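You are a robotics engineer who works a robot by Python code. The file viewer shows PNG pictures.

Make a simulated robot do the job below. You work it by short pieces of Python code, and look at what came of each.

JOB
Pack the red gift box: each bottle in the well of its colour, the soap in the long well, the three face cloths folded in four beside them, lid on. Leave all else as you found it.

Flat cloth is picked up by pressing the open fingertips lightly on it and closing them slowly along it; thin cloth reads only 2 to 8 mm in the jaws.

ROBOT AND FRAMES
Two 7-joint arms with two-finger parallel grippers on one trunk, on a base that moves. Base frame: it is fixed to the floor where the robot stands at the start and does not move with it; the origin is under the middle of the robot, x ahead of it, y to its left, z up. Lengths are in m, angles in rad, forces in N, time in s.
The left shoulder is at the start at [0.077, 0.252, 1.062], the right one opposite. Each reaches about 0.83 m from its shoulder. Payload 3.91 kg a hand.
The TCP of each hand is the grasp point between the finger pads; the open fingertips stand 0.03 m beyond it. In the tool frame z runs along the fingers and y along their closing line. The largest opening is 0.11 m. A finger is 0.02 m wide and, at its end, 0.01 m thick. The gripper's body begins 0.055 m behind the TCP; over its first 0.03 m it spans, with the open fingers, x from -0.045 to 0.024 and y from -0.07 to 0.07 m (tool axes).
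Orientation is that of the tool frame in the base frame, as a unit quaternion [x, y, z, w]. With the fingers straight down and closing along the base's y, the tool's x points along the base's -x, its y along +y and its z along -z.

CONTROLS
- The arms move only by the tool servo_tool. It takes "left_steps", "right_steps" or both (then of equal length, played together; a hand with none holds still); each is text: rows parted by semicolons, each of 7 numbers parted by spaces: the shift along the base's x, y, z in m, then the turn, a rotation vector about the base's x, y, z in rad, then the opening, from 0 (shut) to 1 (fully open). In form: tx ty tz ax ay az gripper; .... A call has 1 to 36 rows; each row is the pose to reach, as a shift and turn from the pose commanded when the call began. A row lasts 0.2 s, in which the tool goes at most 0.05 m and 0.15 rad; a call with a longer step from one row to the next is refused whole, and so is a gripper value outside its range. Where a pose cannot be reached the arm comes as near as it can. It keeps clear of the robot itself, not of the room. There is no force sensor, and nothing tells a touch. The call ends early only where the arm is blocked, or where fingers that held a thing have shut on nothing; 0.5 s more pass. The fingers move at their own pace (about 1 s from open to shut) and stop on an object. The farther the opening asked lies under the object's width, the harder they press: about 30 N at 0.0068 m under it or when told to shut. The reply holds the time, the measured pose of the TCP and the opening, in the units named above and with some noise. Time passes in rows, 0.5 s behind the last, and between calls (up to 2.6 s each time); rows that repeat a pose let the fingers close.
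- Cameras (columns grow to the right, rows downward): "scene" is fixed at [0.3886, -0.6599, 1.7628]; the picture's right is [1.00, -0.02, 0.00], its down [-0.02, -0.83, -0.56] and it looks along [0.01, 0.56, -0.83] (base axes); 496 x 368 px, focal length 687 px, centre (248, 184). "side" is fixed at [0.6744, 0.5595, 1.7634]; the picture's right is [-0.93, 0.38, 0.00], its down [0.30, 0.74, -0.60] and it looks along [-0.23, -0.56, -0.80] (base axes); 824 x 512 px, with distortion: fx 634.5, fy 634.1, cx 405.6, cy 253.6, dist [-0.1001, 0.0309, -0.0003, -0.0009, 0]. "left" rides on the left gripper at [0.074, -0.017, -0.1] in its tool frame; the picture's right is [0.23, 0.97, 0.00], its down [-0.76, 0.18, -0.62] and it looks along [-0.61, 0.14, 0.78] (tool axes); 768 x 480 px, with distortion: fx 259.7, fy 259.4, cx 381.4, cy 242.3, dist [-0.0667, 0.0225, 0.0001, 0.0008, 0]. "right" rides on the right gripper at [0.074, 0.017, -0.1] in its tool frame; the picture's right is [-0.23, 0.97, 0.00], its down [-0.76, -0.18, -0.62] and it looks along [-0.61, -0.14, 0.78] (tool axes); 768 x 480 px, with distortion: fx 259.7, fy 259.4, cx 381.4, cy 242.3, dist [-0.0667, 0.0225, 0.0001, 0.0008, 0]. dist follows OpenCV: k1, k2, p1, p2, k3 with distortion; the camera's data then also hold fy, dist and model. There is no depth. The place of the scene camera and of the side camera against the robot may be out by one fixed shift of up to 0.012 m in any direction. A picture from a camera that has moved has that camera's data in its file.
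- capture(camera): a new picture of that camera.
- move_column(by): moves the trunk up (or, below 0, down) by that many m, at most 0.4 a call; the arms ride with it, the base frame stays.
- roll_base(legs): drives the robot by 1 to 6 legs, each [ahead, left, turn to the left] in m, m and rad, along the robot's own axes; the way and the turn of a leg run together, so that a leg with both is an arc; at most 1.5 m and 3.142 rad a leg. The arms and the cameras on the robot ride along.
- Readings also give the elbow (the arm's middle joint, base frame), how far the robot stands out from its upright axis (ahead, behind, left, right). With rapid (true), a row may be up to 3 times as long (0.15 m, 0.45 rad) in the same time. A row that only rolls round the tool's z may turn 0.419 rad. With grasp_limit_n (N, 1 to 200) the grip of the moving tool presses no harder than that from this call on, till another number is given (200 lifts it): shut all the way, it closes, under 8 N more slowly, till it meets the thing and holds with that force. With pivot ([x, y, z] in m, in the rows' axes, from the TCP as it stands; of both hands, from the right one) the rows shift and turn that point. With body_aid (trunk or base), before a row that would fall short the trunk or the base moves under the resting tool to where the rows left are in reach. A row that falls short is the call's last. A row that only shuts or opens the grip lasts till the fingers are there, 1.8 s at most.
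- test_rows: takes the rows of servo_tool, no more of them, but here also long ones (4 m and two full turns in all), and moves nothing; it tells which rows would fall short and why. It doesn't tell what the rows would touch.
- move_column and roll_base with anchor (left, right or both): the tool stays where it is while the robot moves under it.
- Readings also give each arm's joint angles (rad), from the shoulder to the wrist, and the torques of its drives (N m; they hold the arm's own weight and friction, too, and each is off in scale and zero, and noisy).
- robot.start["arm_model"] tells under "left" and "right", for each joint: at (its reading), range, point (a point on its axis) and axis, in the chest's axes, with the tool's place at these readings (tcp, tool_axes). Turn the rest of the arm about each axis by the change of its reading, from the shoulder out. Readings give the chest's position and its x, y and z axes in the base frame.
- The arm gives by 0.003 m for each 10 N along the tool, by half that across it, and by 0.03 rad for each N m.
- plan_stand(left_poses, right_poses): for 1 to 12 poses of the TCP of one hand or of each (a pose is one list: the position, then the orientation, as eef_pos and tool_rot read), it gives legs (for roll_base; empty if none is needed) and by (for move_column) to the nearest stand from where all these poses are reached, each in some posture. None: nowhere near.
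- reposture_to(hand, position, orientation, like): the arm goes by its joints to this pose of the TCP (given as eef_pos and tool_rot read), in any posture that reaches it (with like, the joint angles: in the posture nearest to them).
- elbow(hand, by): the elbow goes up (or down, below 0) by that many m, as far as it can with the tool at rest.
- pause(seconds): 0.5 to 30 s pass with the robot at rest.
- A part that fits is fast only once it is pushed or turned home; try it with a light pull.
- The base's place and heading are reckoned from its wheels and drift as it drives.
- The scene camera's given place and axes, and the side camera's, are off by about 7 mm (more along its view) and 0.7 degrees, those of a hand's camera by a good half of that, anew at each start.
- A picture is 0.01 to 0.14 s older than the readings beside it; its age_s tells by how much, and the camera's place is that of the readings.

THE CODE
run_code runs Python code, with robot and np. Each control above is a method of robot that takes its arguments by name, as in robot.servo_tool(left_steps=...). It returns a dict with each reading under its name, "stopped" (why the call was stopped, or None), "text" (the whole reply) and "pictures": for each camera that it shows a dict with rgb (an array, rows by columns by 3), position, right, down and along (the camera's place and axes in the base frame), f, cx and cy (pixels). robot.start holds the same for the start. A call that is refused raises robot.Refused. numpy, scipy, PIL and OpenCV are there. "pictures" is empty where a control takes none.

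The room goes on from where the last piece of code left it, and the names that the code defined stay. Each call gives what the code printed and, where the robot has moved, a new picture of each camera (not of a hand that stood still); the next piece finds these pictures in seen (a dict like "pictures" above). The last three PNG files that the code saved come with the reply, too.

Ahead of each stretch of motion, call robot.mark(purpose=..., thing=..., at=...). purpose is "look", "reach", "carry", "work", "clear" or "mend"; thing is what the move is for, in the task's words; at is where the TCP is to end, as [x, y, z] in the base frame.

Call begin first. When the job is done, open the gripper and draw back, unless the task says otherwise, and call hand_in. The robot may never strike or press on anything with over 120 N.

Request:
begin()

```text
The code runs in /workdir/runs/start0.
time_s: 0.0
left_eef_pos: [0.4586, 0.082, 1.0221]
left_tool_rot: [-0.001, 1.0, -0.004, 0.003]
left_finger_gap: 0.11
left_joint angles: [2.473, 0.469, -1.525, 1.812, -1.23, 1.679, -1.77]
left_joint torques: [18.41, -0.36, 6.35, -1.97, -0.41, 0.23, 0.01]
left_elbow: [0.3689, 0.3759, 1.1659]
right_eef_pos: [0.3168, -0.1819, 0.9784]
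right_tool_rot: [0.0, 1.0, 0.003, 0.003]
right_finger_gap: 0.11
right_joint angles: [2.051, 0.789, -1.031, 2.463, 1.915, -1.908, 1.717]
right_joint torques: [10.28, -0.15, 7.63, -2.47, 0.22, 0.41, -0.07]
right_elbow: [0.3301, -0.4699, 1.056]
trunk travel left (down, up): [-0.324, 0.19]
robot x, y, heading: [-0.0026, 0.0007, -0.0]
stands out: [0.5, 0.31, 0.43, 0.55]
chest position: [0.0603, 0.0002, 1.0721]
chest axes: [[0.8454, 0.0, -0.5342], [0.0, 1.0, 0.0], [0.5342, 0.0, 0.8454]]
at 0 s; pictures: scene, right, left, side
```

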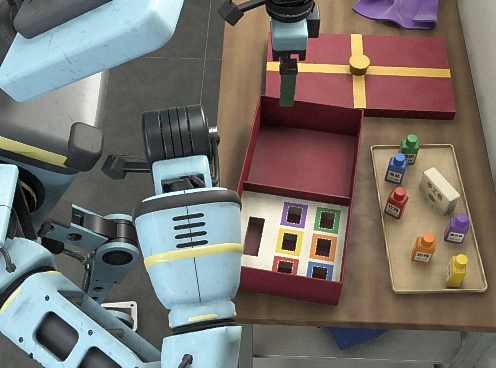

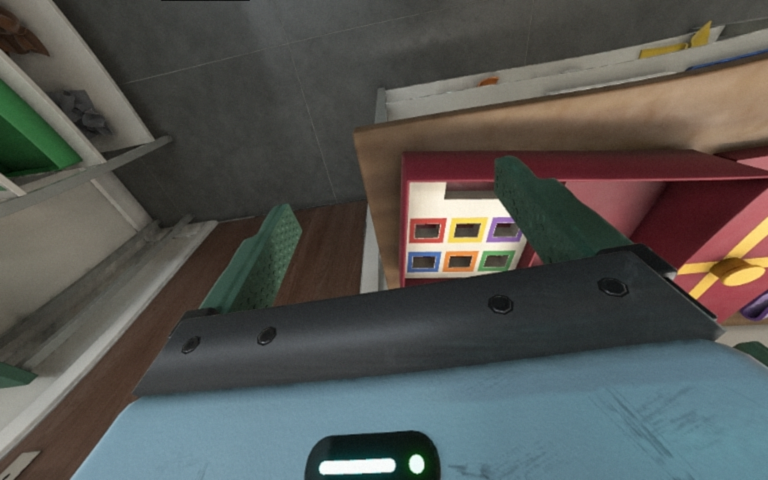

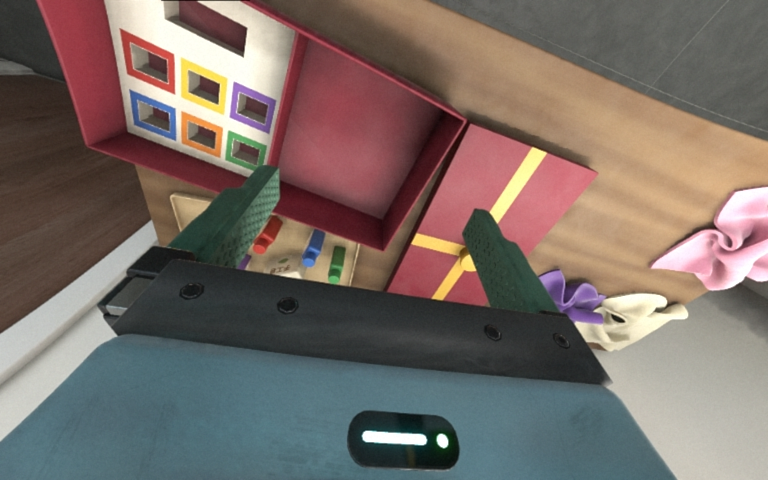

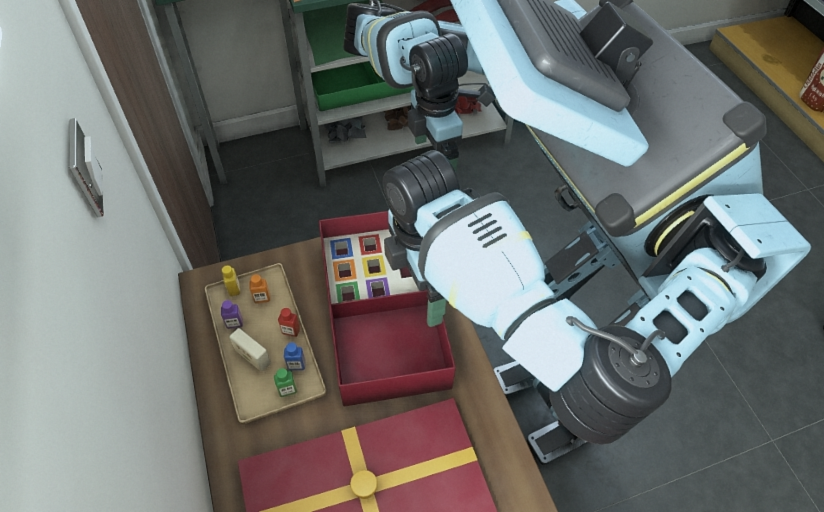

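```python
import numpy as np, cv2
from PIL import Image
s=robot.start
print(s.keys())
for k,p in s['pictures'].items():
    print(k,{a:b for a,b in p.items() if a!='rgb'})
print(s['arm_model'])
def save(p,name,box=None,sc=2):
    im=p['rgb'] if isinstance(p,dict) else p
    im=Image.fromarray(np.asarray(im).astype(np.uint8))
    if box: im=im.crop(box)
    im=im.resize((int(im.width*sc),int(im.height*sc)),Image.LANCZOS)
    im.save(name)
P0=s['pictures']
save(P0['scene'],'a.png',(216,0,496,368),4)
save(P0['side'],'b.png',(170,190,520,512),4)
save(P0['left'],'c.png',None,2)
```

```text
dict_keys(['stopped', 'text', 'time_s', 'left_eef_pos', 'left_tool_rot', 'left_finger_gap', 'left_joint angles', 'left_joint torques', 'left_elbow', 'right_eef_pos', 'right_tool_rot', 'right_finger_gap', 'right_joint angles', 'right_joint torques', 'right_elbow', 'trunk travel left (down, up)', 'robot x, y, heading', 'stands out', 'chest position', 'chest axes', 'pictures', 'arm_model'])
scene {'position': array([ 0.3886, -0.6599,  1.7628]), 'right': array([ 0.9997, -0.0236,  0.    ]), 'down': array([-0.0195, -0.8254, -0.5642]), 'along': array([ 0.0133,  0.564 , -0.8257]), 'f': 686.7, 'cx': 248.0, 'cy': 184.0, 'age_s': 0.042}
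right {'position': array([ 0.2426, -0.1655,  1.0783]), 'right': array([0.2274, 0.9738, 0.0062]), 'down': array([ 0.7572, -0.1809,  0.6276]), 'along': array([ 0.6122, -0.138 , -0.7786]), 'f': 259.7, 'cx': 381.4, 'cy': 242.3, 'fy': 259.4, 'dist': array([-0.0667,  0.0225,  0.0001,  0.0008,  0.    ]), 'model': 'radial', 'age_s': 0.051}
left {'position': array([0.3854, 0.0655, 1.1217]), 'right': array([-0.2285,  0.9735, -0.0097]), 'down': array([0.7572, 0.184 , 0.6269]), 'along': array([ 0.612 ,  0.1359, -0.7791]), 'f': 259.7, 'cx': 381.4, 'cy': 242.3, 'fy': 259.4, 'dist': array([-0.0667,  0.0225,  0.0001,  0.0008,  0.    ]), 'model': 'radial', 'age_s': 0.035}
side {'position': array([0.6744, 0.5595, 1.7634]), 'right': array([-0.925 ,  0.3799,  0.    ]), 'down': array([ 0.3026,  0.7368, -0.6046]), 'along': array([-0.2297, -0.5593, -0.7965]), 'f': 634.5, 'cx': 405.6, 'cy': 253.6, 'fy': 634.1, 'dist': array([-0.1001,  0.0309, -0.0003, -0.0009,  0.    ]), 'model': 'radial', 'age_s': 0.035}
{'left': {'at': [2.47383, 0.4688, -1.52507, 1.81113, -1.23011, 1.67953, -1.77029], 'range': [[-1.15192, 2.96706], [-0.40143, 2.56563], [-2.56563, 2.56563], [0.03491, 2.51327], [-2.86234, 2.86234], [-2.00713, 2.00713], [-3.00197, 3.00197]], 'point': [[0.02, 0.182, 0.0], [0.02, 0.252, 0.0], [0.0752, 0.2971, 0.0699], [0.2111, 0.3756, 0.2446], [0.2393, 0.2868, 0.2879], [0.2613, 0.0835, 0.3307], [0.2909, 0.083, 0.2844]], 'axis': [[0.0, -1.0, 0.0], [-0.7852, 0.0, 0.6192], [-0.5524, -0.4518, -0.7006], [0.7972, -0.0408, -0.6023], [-0.1051, 0.9731, -0.2049], [0.8267, 0.2, 0.5259], [-0.5381, 0.0079, 0.8429]], 'slides': [False, False, False, False, False, False, False], 'tcp': [0.3635, 0.082, 0.1706], 'tool_axes': [[-0.8429, -0.0019, -0.5381], [0.0026, 1.0, -0.0077], [0.5381, -0.0079, -0.8429]]}, 'right':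 {'at': [2.05094, 0.78924, -1.03132, 2.46353, 1.9141, -1.90782, 1.71671], 'range': [[-1.15192, 2.96706], [-0.40143, 2.56563], [-2.56563, 2.56563], [0.03491, 2.51327], [-2.86234, 2.86234], [-2.00713, 2.00713], [-3.00197, 3.00197]], 'point': [[0.02, -0.182, 0.0], [0.02, -0.252, 0.0], [0.0824, -0.3229, 0.0325], [0.237, -0.4701, 0.1304], [0.2267, -0.3777, 0.1743], [0.1647, -0.1831, 0.2179], [0.1943, -0.1828, 0.1715]], 'axis': [[0.0, -1.0, 0.0], [0.4619, 0.0, -0.8869], [0.6247, -0.7098, 0.3254], [-0.7197, -0.3618, 0.5925], [-0.2965, 0.9319, 0.2089], [0.8334, 0.1457, 0.5332], [0.5383, 0.0053, -0.8428]], 'slides': [False, False, False, False, False, False, False], 'tcp': [0.267, -0.182, 0.0578], 'tool_axes': [[-0.8428, -0.0003, -0.5383], [-0.0031, 1.0, 0.0043], [0.5383, 0.0053, -0.8428]]}}
at 0 s; pictures: a.png, b.png, c.png
```

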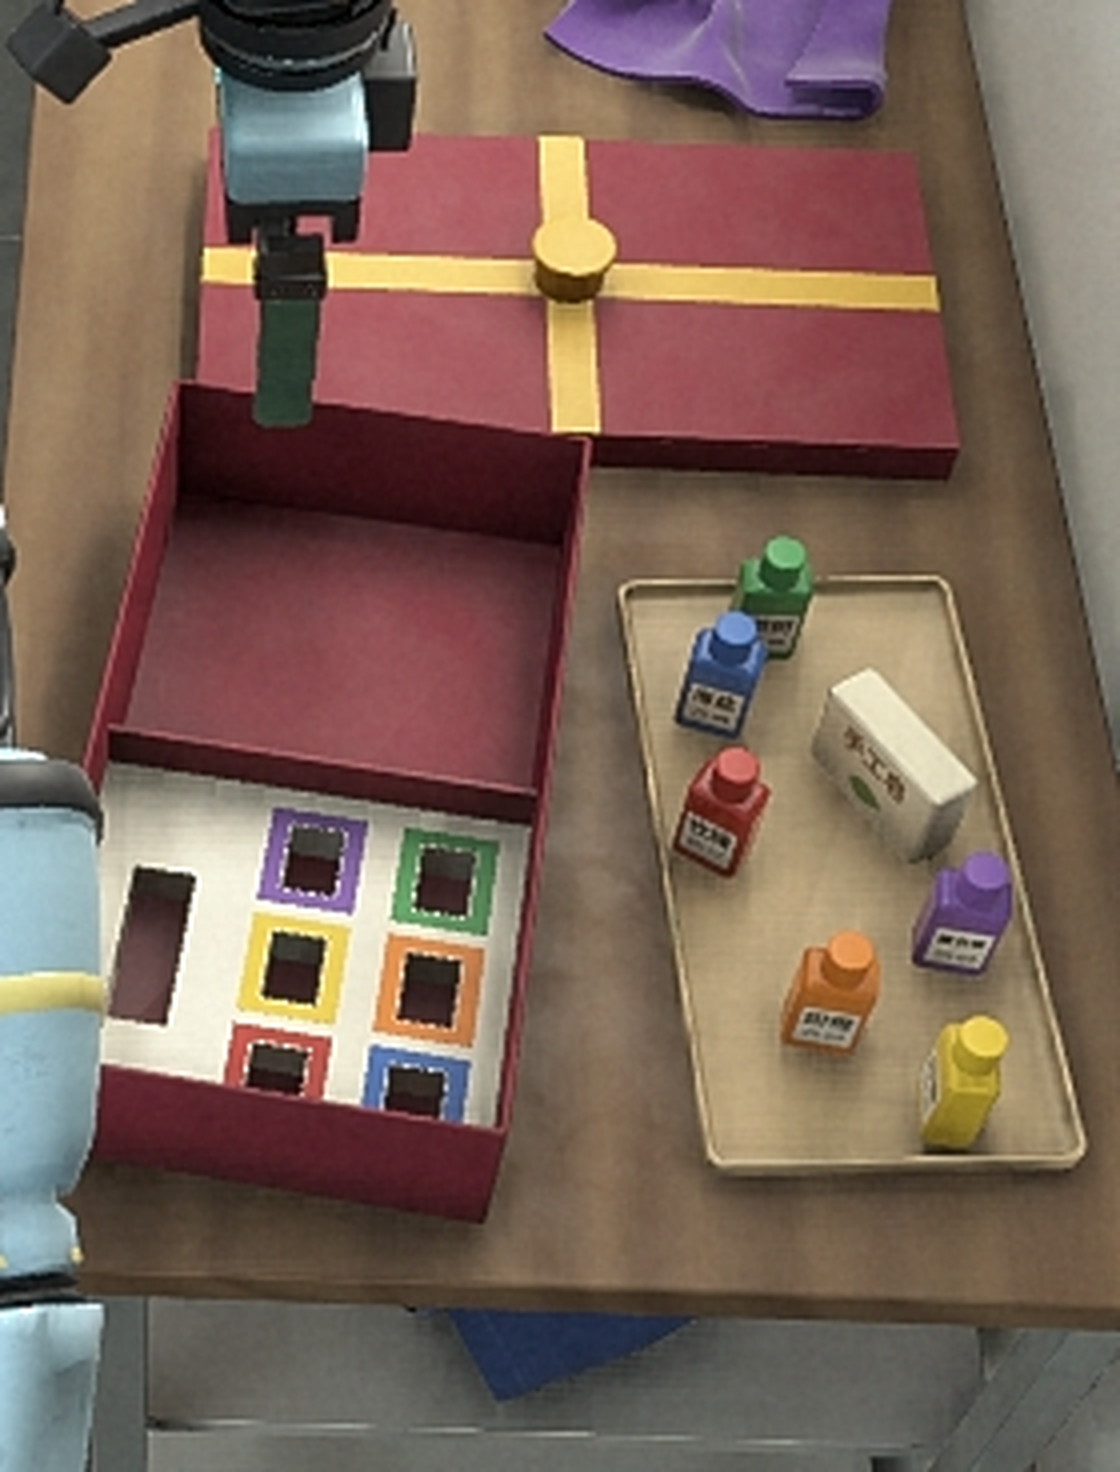

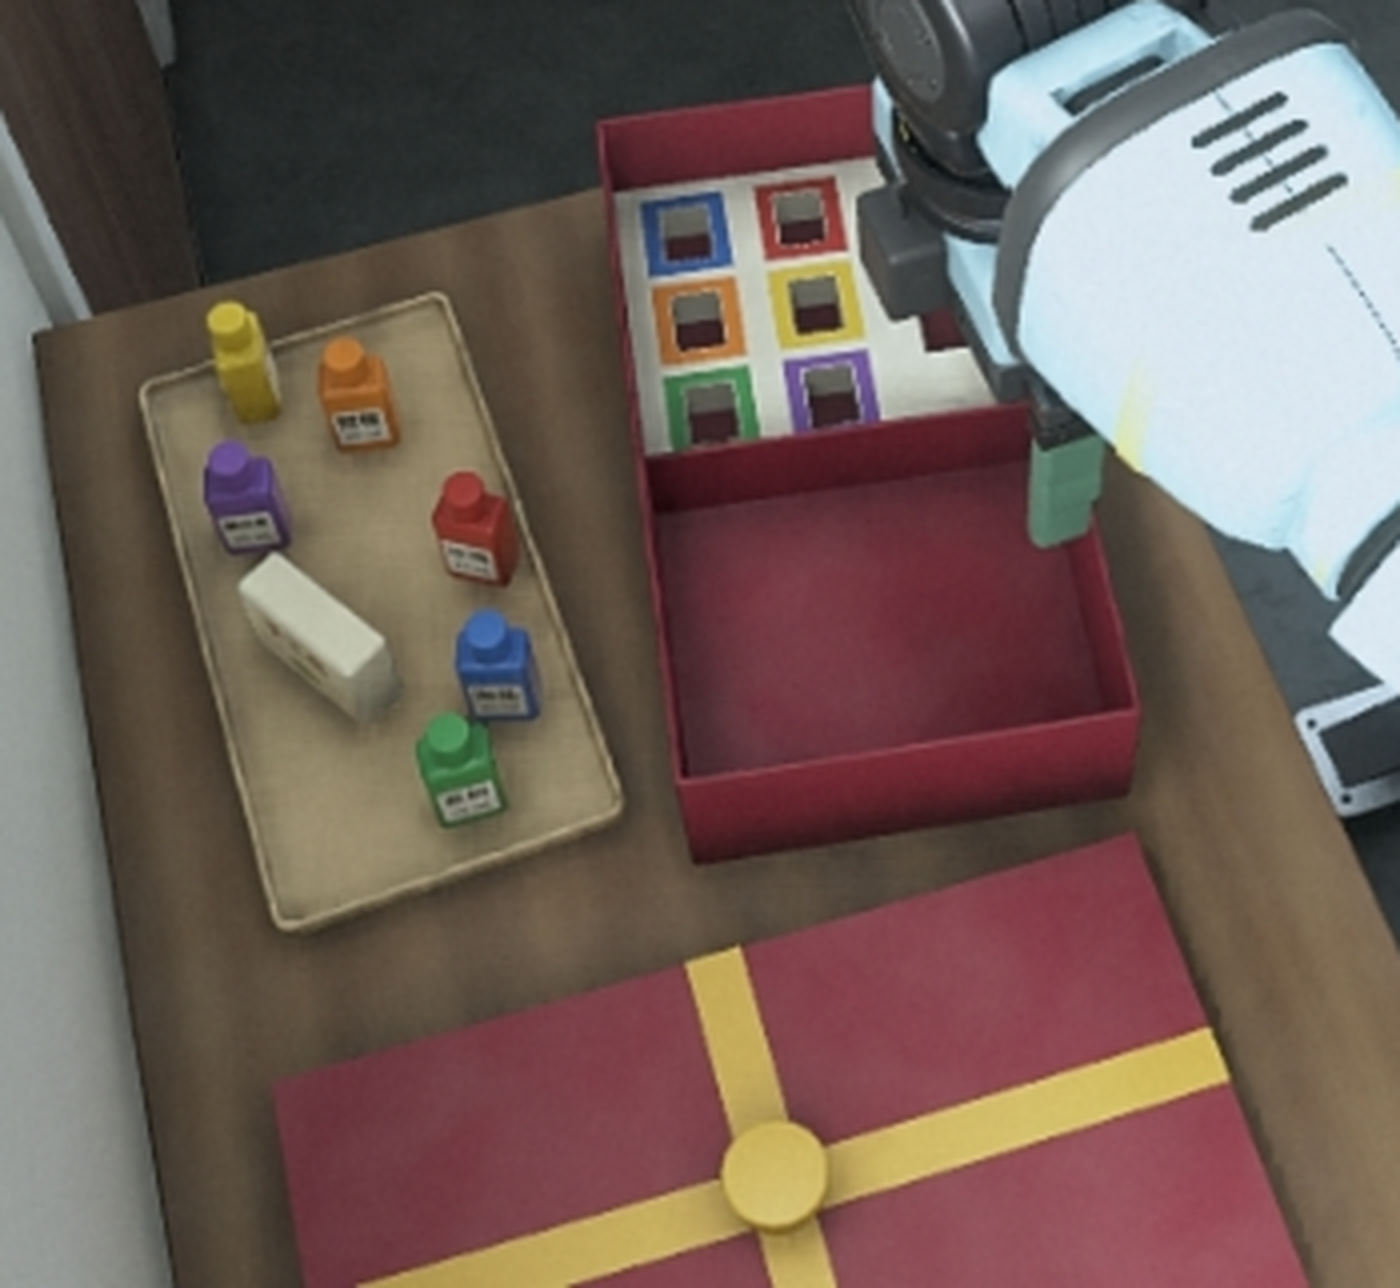

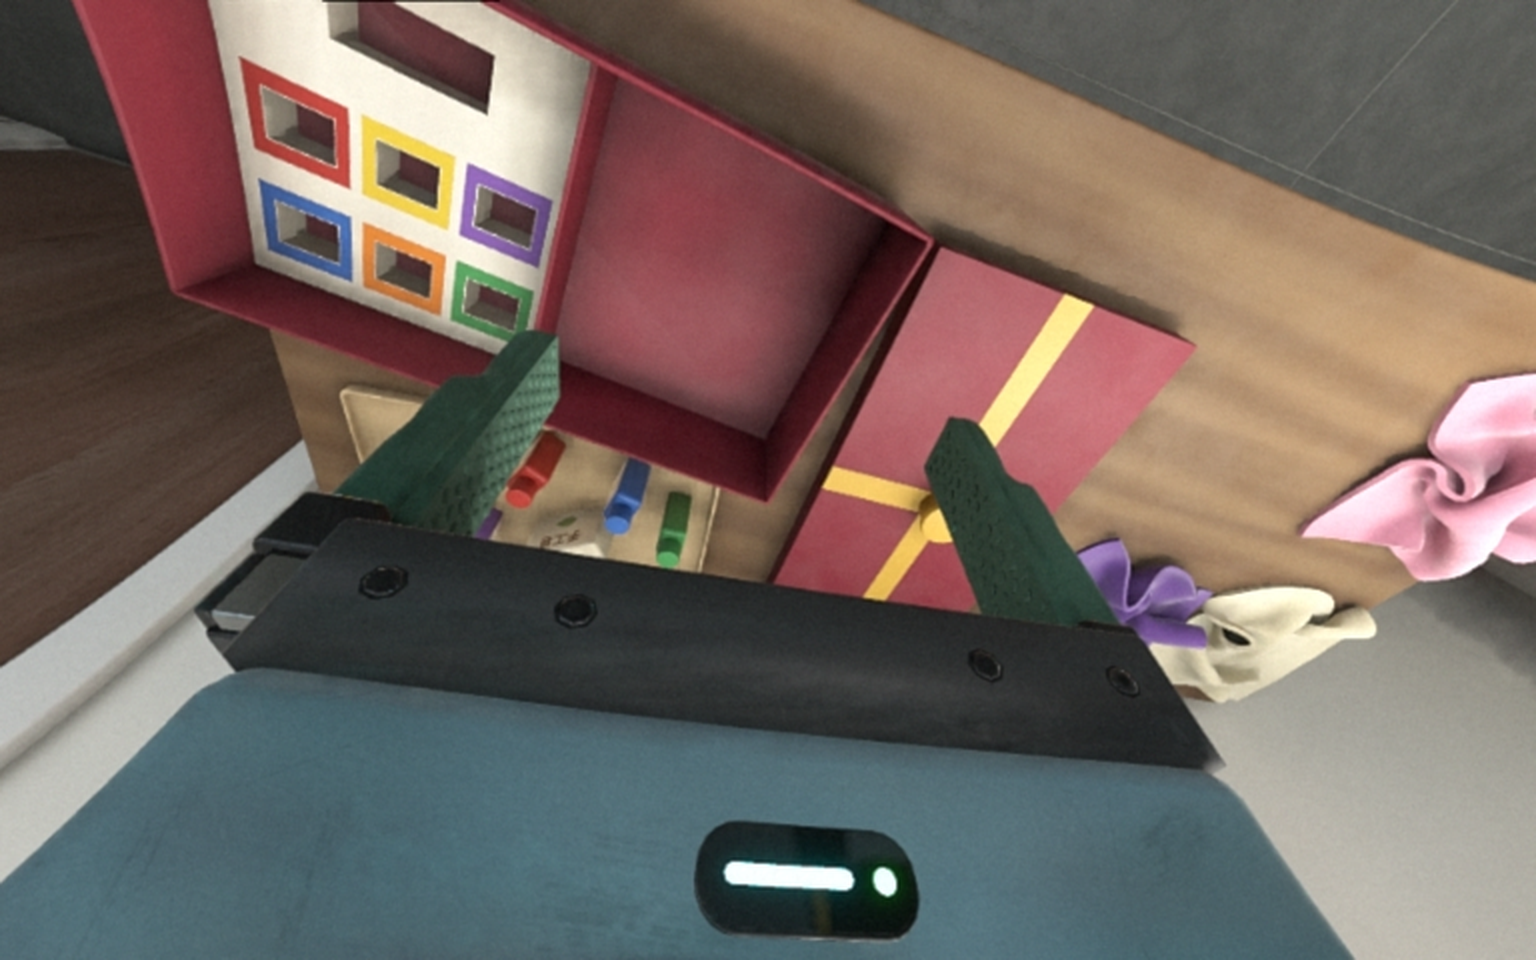

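```python
from scipy.spatial.transform import Rotation as Rot
from scipy.optimize import least_squares
np.set_printoptions(precision=4,suppress=True,linewidth=160)
def Kof(p):
    return np.array([[p['f'],0,p['cx']],[0,p.get('fy',p['f']),p['cy']],[0,0,1.]]), np.array(p.get('dist',np.zeros(5)),float)
def Rof(p): return np.array([p['right'],p['down'],p['along']],float)
def ray(p,uv):
    K,d=Kof(p)
    xy=cv2.undistortPointsIter(np.array(uv,float).reshape(-1,1,2),K,d,None,None,(cv2.TERM_CRITERIA_COUNT|cv2.TERM_CRITERIA_EPS,50,1e-9)).reshape(-1,2)
    v=np.c_[xy,np.ones(len(xy))]@Rof(p)
    v/=np.linalg.norm(v,axis=1)[:,None]
    return v[0] if np.ndim(uv)==1 else v
def proj(p,X):
    K,d=Kof(p); Y=(np.atleast_2d(X)-p['position'])@Rof(p).T
    x=Y[:,0]/Y[:,2]; y=Y[:,1]/Y[:,2]; r2=x*x+y*y
    c=1+d[0]*r2+d[1]*r2**2+d[4]*r2**3
    xd=x*c+2*d[2]*x*y+d[3]*(r2+2*x*x); yd=y*c+d[2]*(r2+2*y*y)+2*d[3]*x*y
    o=np.c_[K[0,0]*xd+K[0,2],K[1,1]*yd+K[1,2]]
    return o[0] if np.ndim(X)==1 else o
def onz(p,uv,z):
    v=ray(p,uv); 
    t=(z-p['position'][2])/v[...,2]
    return p['position']+v*np.asarray(t)[...,None]
def tri(obs):
    A=np.zeros((3,3));b=np.zeros(3)
    for p,uv in obs:
        v=ray(p,uv);M=np.eye(3)-np.outer(v,v);A+=M;b+=M@p['position']
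    X=np.linalg.solve(A,b)
    return X,[np.round(proj(p,X)-uv,1) for p,uv in obs]
def avgcap(cam,n=6):
    ims=[]
    for i in range(n):
        r=robot.capture(camera=cam); p=r['pictures'][cam]; ims.append(p['rgb'].astype(float))
    p=dict(p); p['rgb']=np.mean(ims,0).round().astype(np.uint8); return p
A0={c:avgcap(c) for c in ['scene','side','left','right']}
for c in A0: print(c,A0[c]['position'],A0[c]['along'])
from PIL import ImageDraw
def grid(p,name,box,sc=4,step=10,pts=None,lines=None,gamma=1.0):
    im=p['rgb'] if isinstance(p,dict) else p
    im=np.asarray(im).astype(np.uint8)
    if gamma!=1: im=(255*(im/255.)**gamma).astype(np.uint8)
    im=Image.fromarray(im).crop(box)
    im=im.resize((int(im.width*sc),int(im.height*sc)),Image.BICUBIC)
    d=ImageDraw.Draw(im)
    f=lambda u,v:((u+.5-box[0])*sc,(v+.5-box[1])*sc)
    if step:
        for u in range((box[0]//step+1)*step,box[2],step):
            x=f(u,0)[0]; d.line([(x,0),(x,8)],fill=(255,255,0)); 
            if u%(2*step)==0: d.text((x+2,8),str(u),fill=(255,255,0))
        for v in range((box[1]//step+1)*step,box[3],step):
            y=f(0,v)[1]; d.line([(0,y),(8,y)],fill=(255,255,0)); 
            if v%(2*step)==0: d.text((10,y-4),str(v),fill=(255,255,0))
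    if pts is not None:
        for q in pts:
            x,y=f(*q); d.line([(x-5,y),(x+5,y)],fill=(0,255,255)); d.line([(x,y-5),(x,y+5)],fill=(0,255,255))
    if lines is not None:
        for L in lines: d.line([f(*q) for q in L],fill=(0,255,255))
    im.save(name)
# rough points (from enlarged views)
sc=lambda x,y:(216+x/4-.5,y/4-.5)
sd=lambda x,y:(170+x/4-.5,190+y/4-.5)
lf=lambda x,y:(x/2-.5,y/2-.5)
S,D,L,Rr=A0['scene'],A0['side'],A0['left'],A0['right']
pts={
'box_far_left_top':[(S,sc(590,438)),(D,sd(680,780)),(L,lf(768,500))],
'box_near_left_top':[(S,sc(179,381)),(D,sd(1138,708)),(L,lf(933,240))],
'box_far_right_top':[(S,sc(502,1131)),(D,sd(598,123)),(L,lf(174,292))],
'lid_near_left':[(S,sc(212,128)),(L,lf(1195,346))],
'lid_near_right':[(D,sd(1135,832)),(L,lf(940,247))],
'lid_far_right':[(S,sc(958,446)),(D,sd(274,1083))],
'knob':[(S,sc(574,243)),(D,sd(775,1175))],
'green_cap':[(S,sc(786,553)),(D,sd(448,733))],
'blue_cap':[(S,sc(737,628)),(D,sd(487,627))],
'red_cap':[(S,sc(739,765)),(D,sd(464,489))],
'orange_cap':[(S,sc(850,950)),(D,sd(344,354))],
'purple_cap':[(S,sc(986,871)),(D,sd(228,459))],
'yellow_cap':[(S,sc(985,1036)),(D,sd(227,319))],
'w_purple':[(S,sc(313,861)),(D,sd(831,398)),(L,lf(507,214))],
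'w_yellow':[(S,sc(294,968)),(D,sd(815,303)),(L,lf(407,173))],
'w_orange':[(S,sc(429,989)),(D,sd(699,321)),(L,lf(402,271))],
'tray1':[(S,sc(622,584)),(D,sd(620,812))],
'tray2':[(S,sc(944,578)),(D,sd(281,927))],
'tray3':[(S,sc(1082,1160)),(D,sd(141,388))],
'tray4':[(S,sc(713,1163)),(D,sd(440,295))],
}
for k,o in pts.items(): print(k,*tri(o))
```

```text
scene [ 0.3886 -0.6599  1.7628] [ 0.0133  0.564  -0.8257]
side [0.6744 0.5595 1.7634] [-0.2297 -0.5593 -0.7965]
left [0.3854 0.0655 1.1217] [ 0.612   0.1359 -0.7791]
right [ 0.2426 -0.1655  1.0783] [ 0.6122 -0.138  -0.7786]
box_far_left_top [0.6067 0.1175 0.8517] [array([-0.1, -0.9]), array([-1.1, -0.1]), array([-0.1, -1.4])]
box_near_left_top [0.4277 0.157  0.8492] [array([-1.1, -0.9]), array([-1.3,  0.6]), array([-1.2, -0.9])]
box_far_right_top [ 0.5346 -0.2161  0.8576] [array([ 0.1, -1. ]), array([-1.6, -1.9]), array([ 4.2, -2.4])]
lid_near_left [0.4564 0.3917 0.7789] [array([ 0.5, -0.9]), array([-0.9, -1.3])]
lid_near_right [0.4375 0.1834 0.7958] [array([-1.2, -0.1]), array([ 1.4, -1.3])]
lid_far_right [0.7894 0.1547 0.7952] [array([0.3, 0.1]), array([ 0.4, -0. ])]
knob [0.622  0.2671 0.8161] [array([0.1, 0.1]), array([ 0.1, -0. ])]
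green_cap [0.6846 0.0585 0.8411] [array([-0.3,  0. ]), array([-0.3, -0. ])]
blue_cap [0.6569 0.0184 0.8425] [array([-0.6, -0. ]), array([-0.6,  0. ])]
red_cap [ 0.6474 -0.05    0.8424] [array([-0.8, -0. ]), array([-0.7,  0. ])]
orange_cap [ 0.6773 -0.1374  0.8438] [array([-0.5,  0. ]), array([-0.4, -0. ])]
purple_cap [ 0.7376 -0.1027  0.843 ] [array([-0.2,  0. ]), array([-0.1, -0. ])]
yellow_cap [ 0.7217 -0.176   0.8442] [array([-0.5,  0. ]), array([-0.4, -0. ])]
w_purple [ 0.4769 -0.065   0.7995] [array([-0.7,  0. ]), array([-1.4, -1.1]), array([ 2.5, -0.4])]
w_yellow [ 0.4658 -0.1167  0.8028] [array([-0.8, -0.2]), array([-1.7, -1.3]), array([ 3.1, -0.7])]
w_orange [ 0.5199 -0.1277  0.8042] [array([-0.2, -0.6]), array([-1.9, -1.8]), array([ 3.2, -2. ])]
tray1 [0.6278 0.0889 0.7816] [array([0. , 0.1]), array([ 0.1, -0. ])]
tray2 [0.7725 0.0871 0.784 ] [array([0.2, 0.1]), array([ 0.2, -0. ])]
tray3 [ 0.7712 -0.1997  0.7842] [array([-0.1,  0. ]), array([-0.1, -0. ])]
tray4 [ 0.6259 -0.198   0.7853] [array([-0.6, -0. ]), array([-0.4, -0. ])]
at 0 s; pictures: none, as the robot has not moved
```

```python
grid(L,'a.png',(80,0,320,200),6)
grid(Rr,'b.png',(380,130,580,300),7)
grid(D,'c.png',(310,205,470,415),7)
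```

```text
at 0 s; pictures: a.png, b.png, c.png
```

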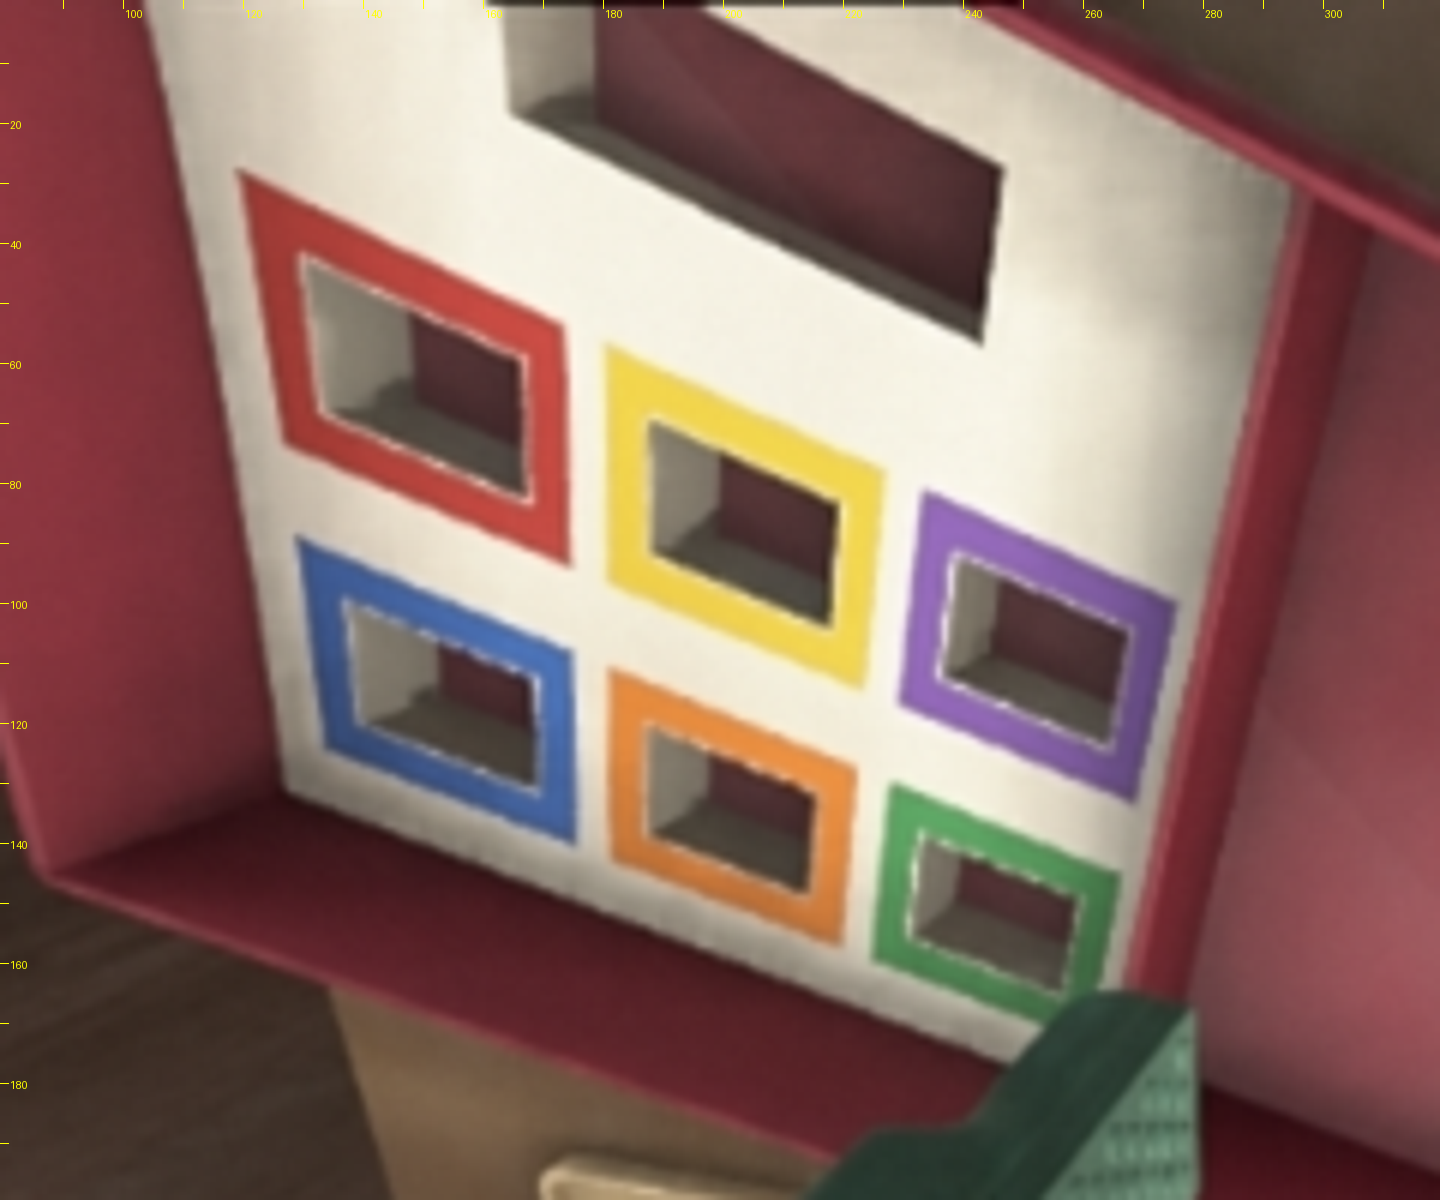

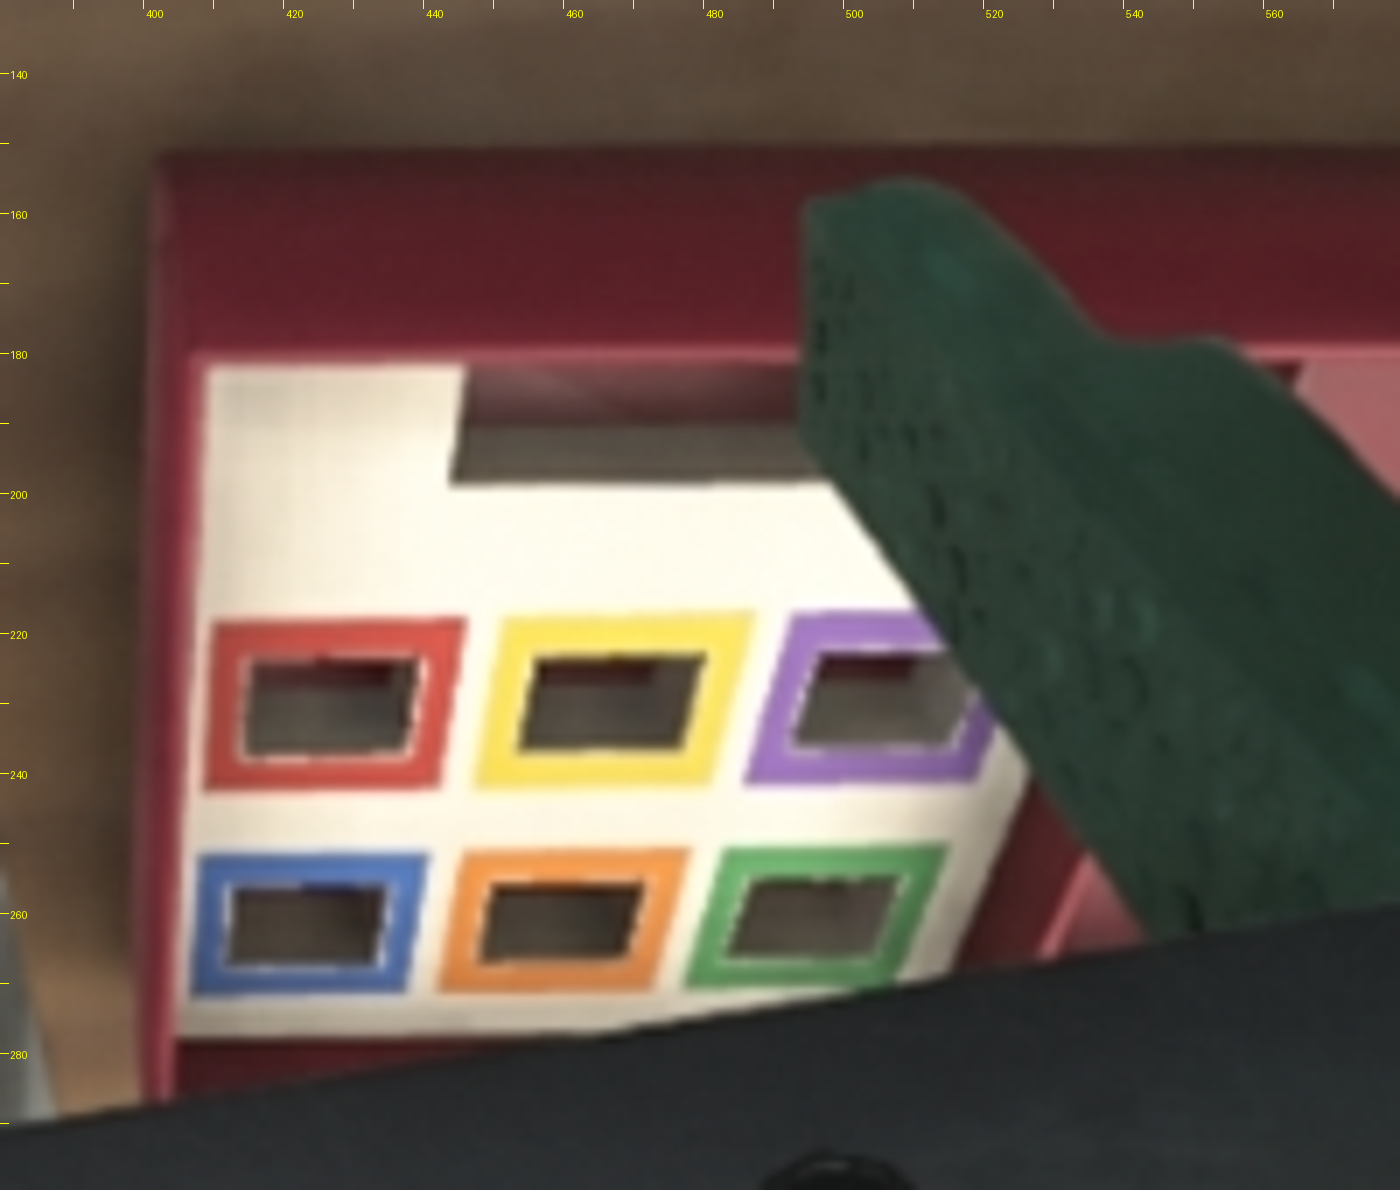

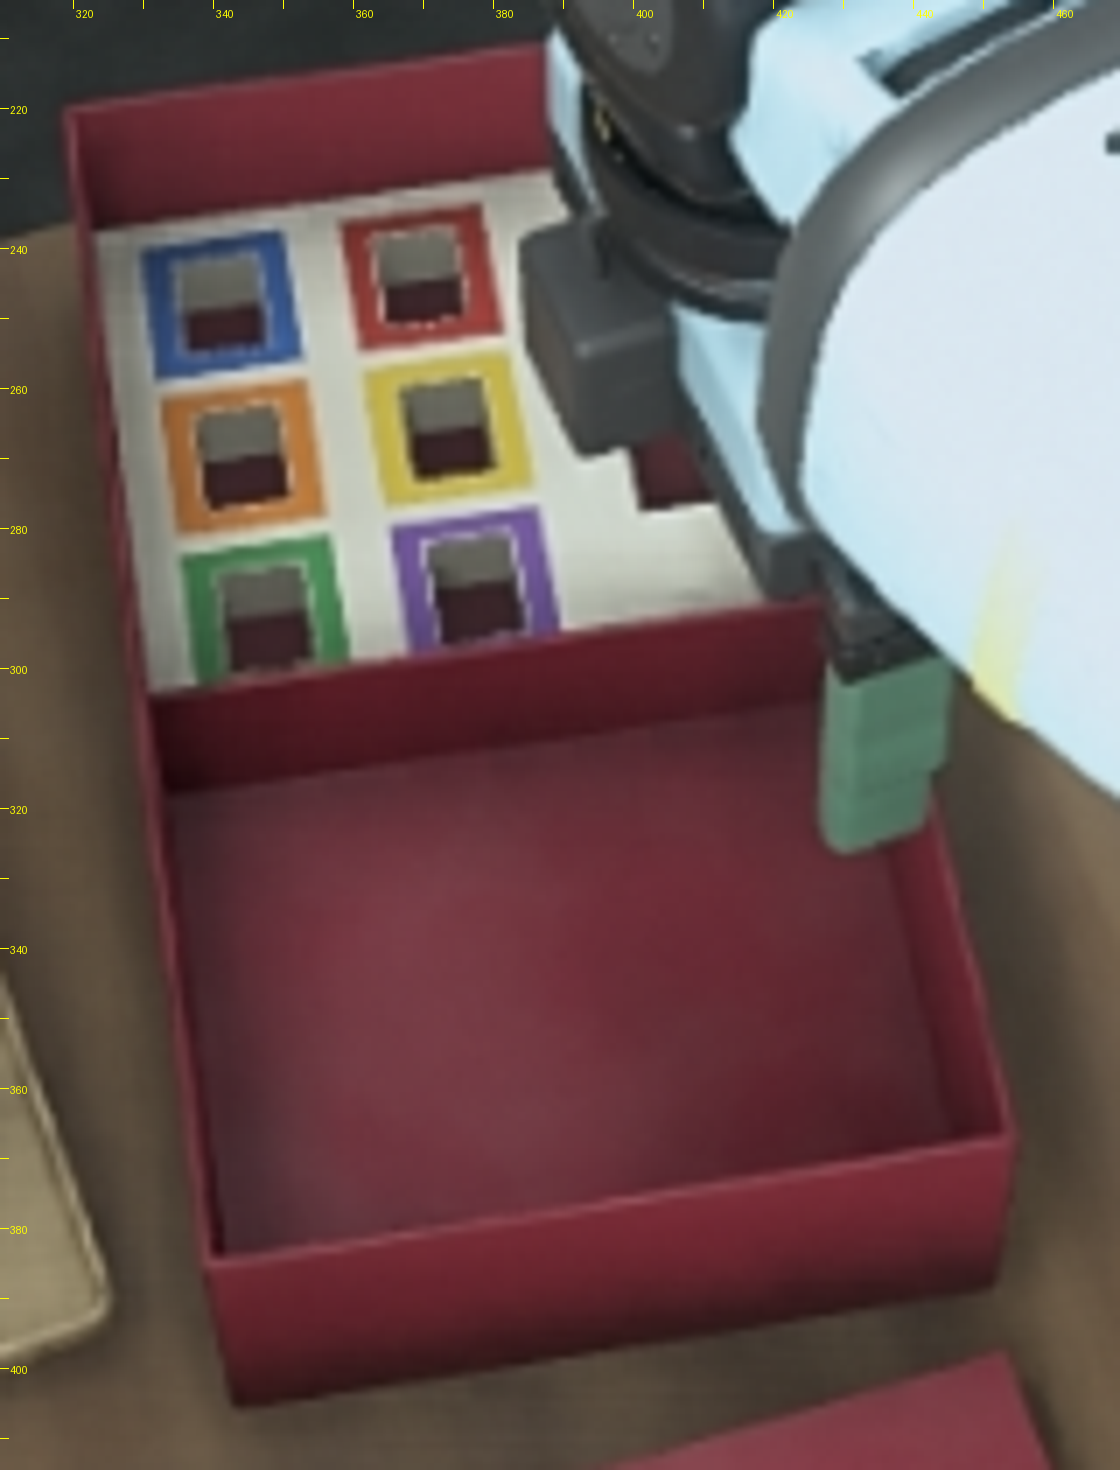

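```python
grid(S,'a.png',(230,85,380,315),6)
grid(S,'b.png',(365,125,496,300),8)
grid(D,'c.png',(200,255,335,430),8)
```

```text
at 0 s; pictures: a.png, b.png, c.png
```

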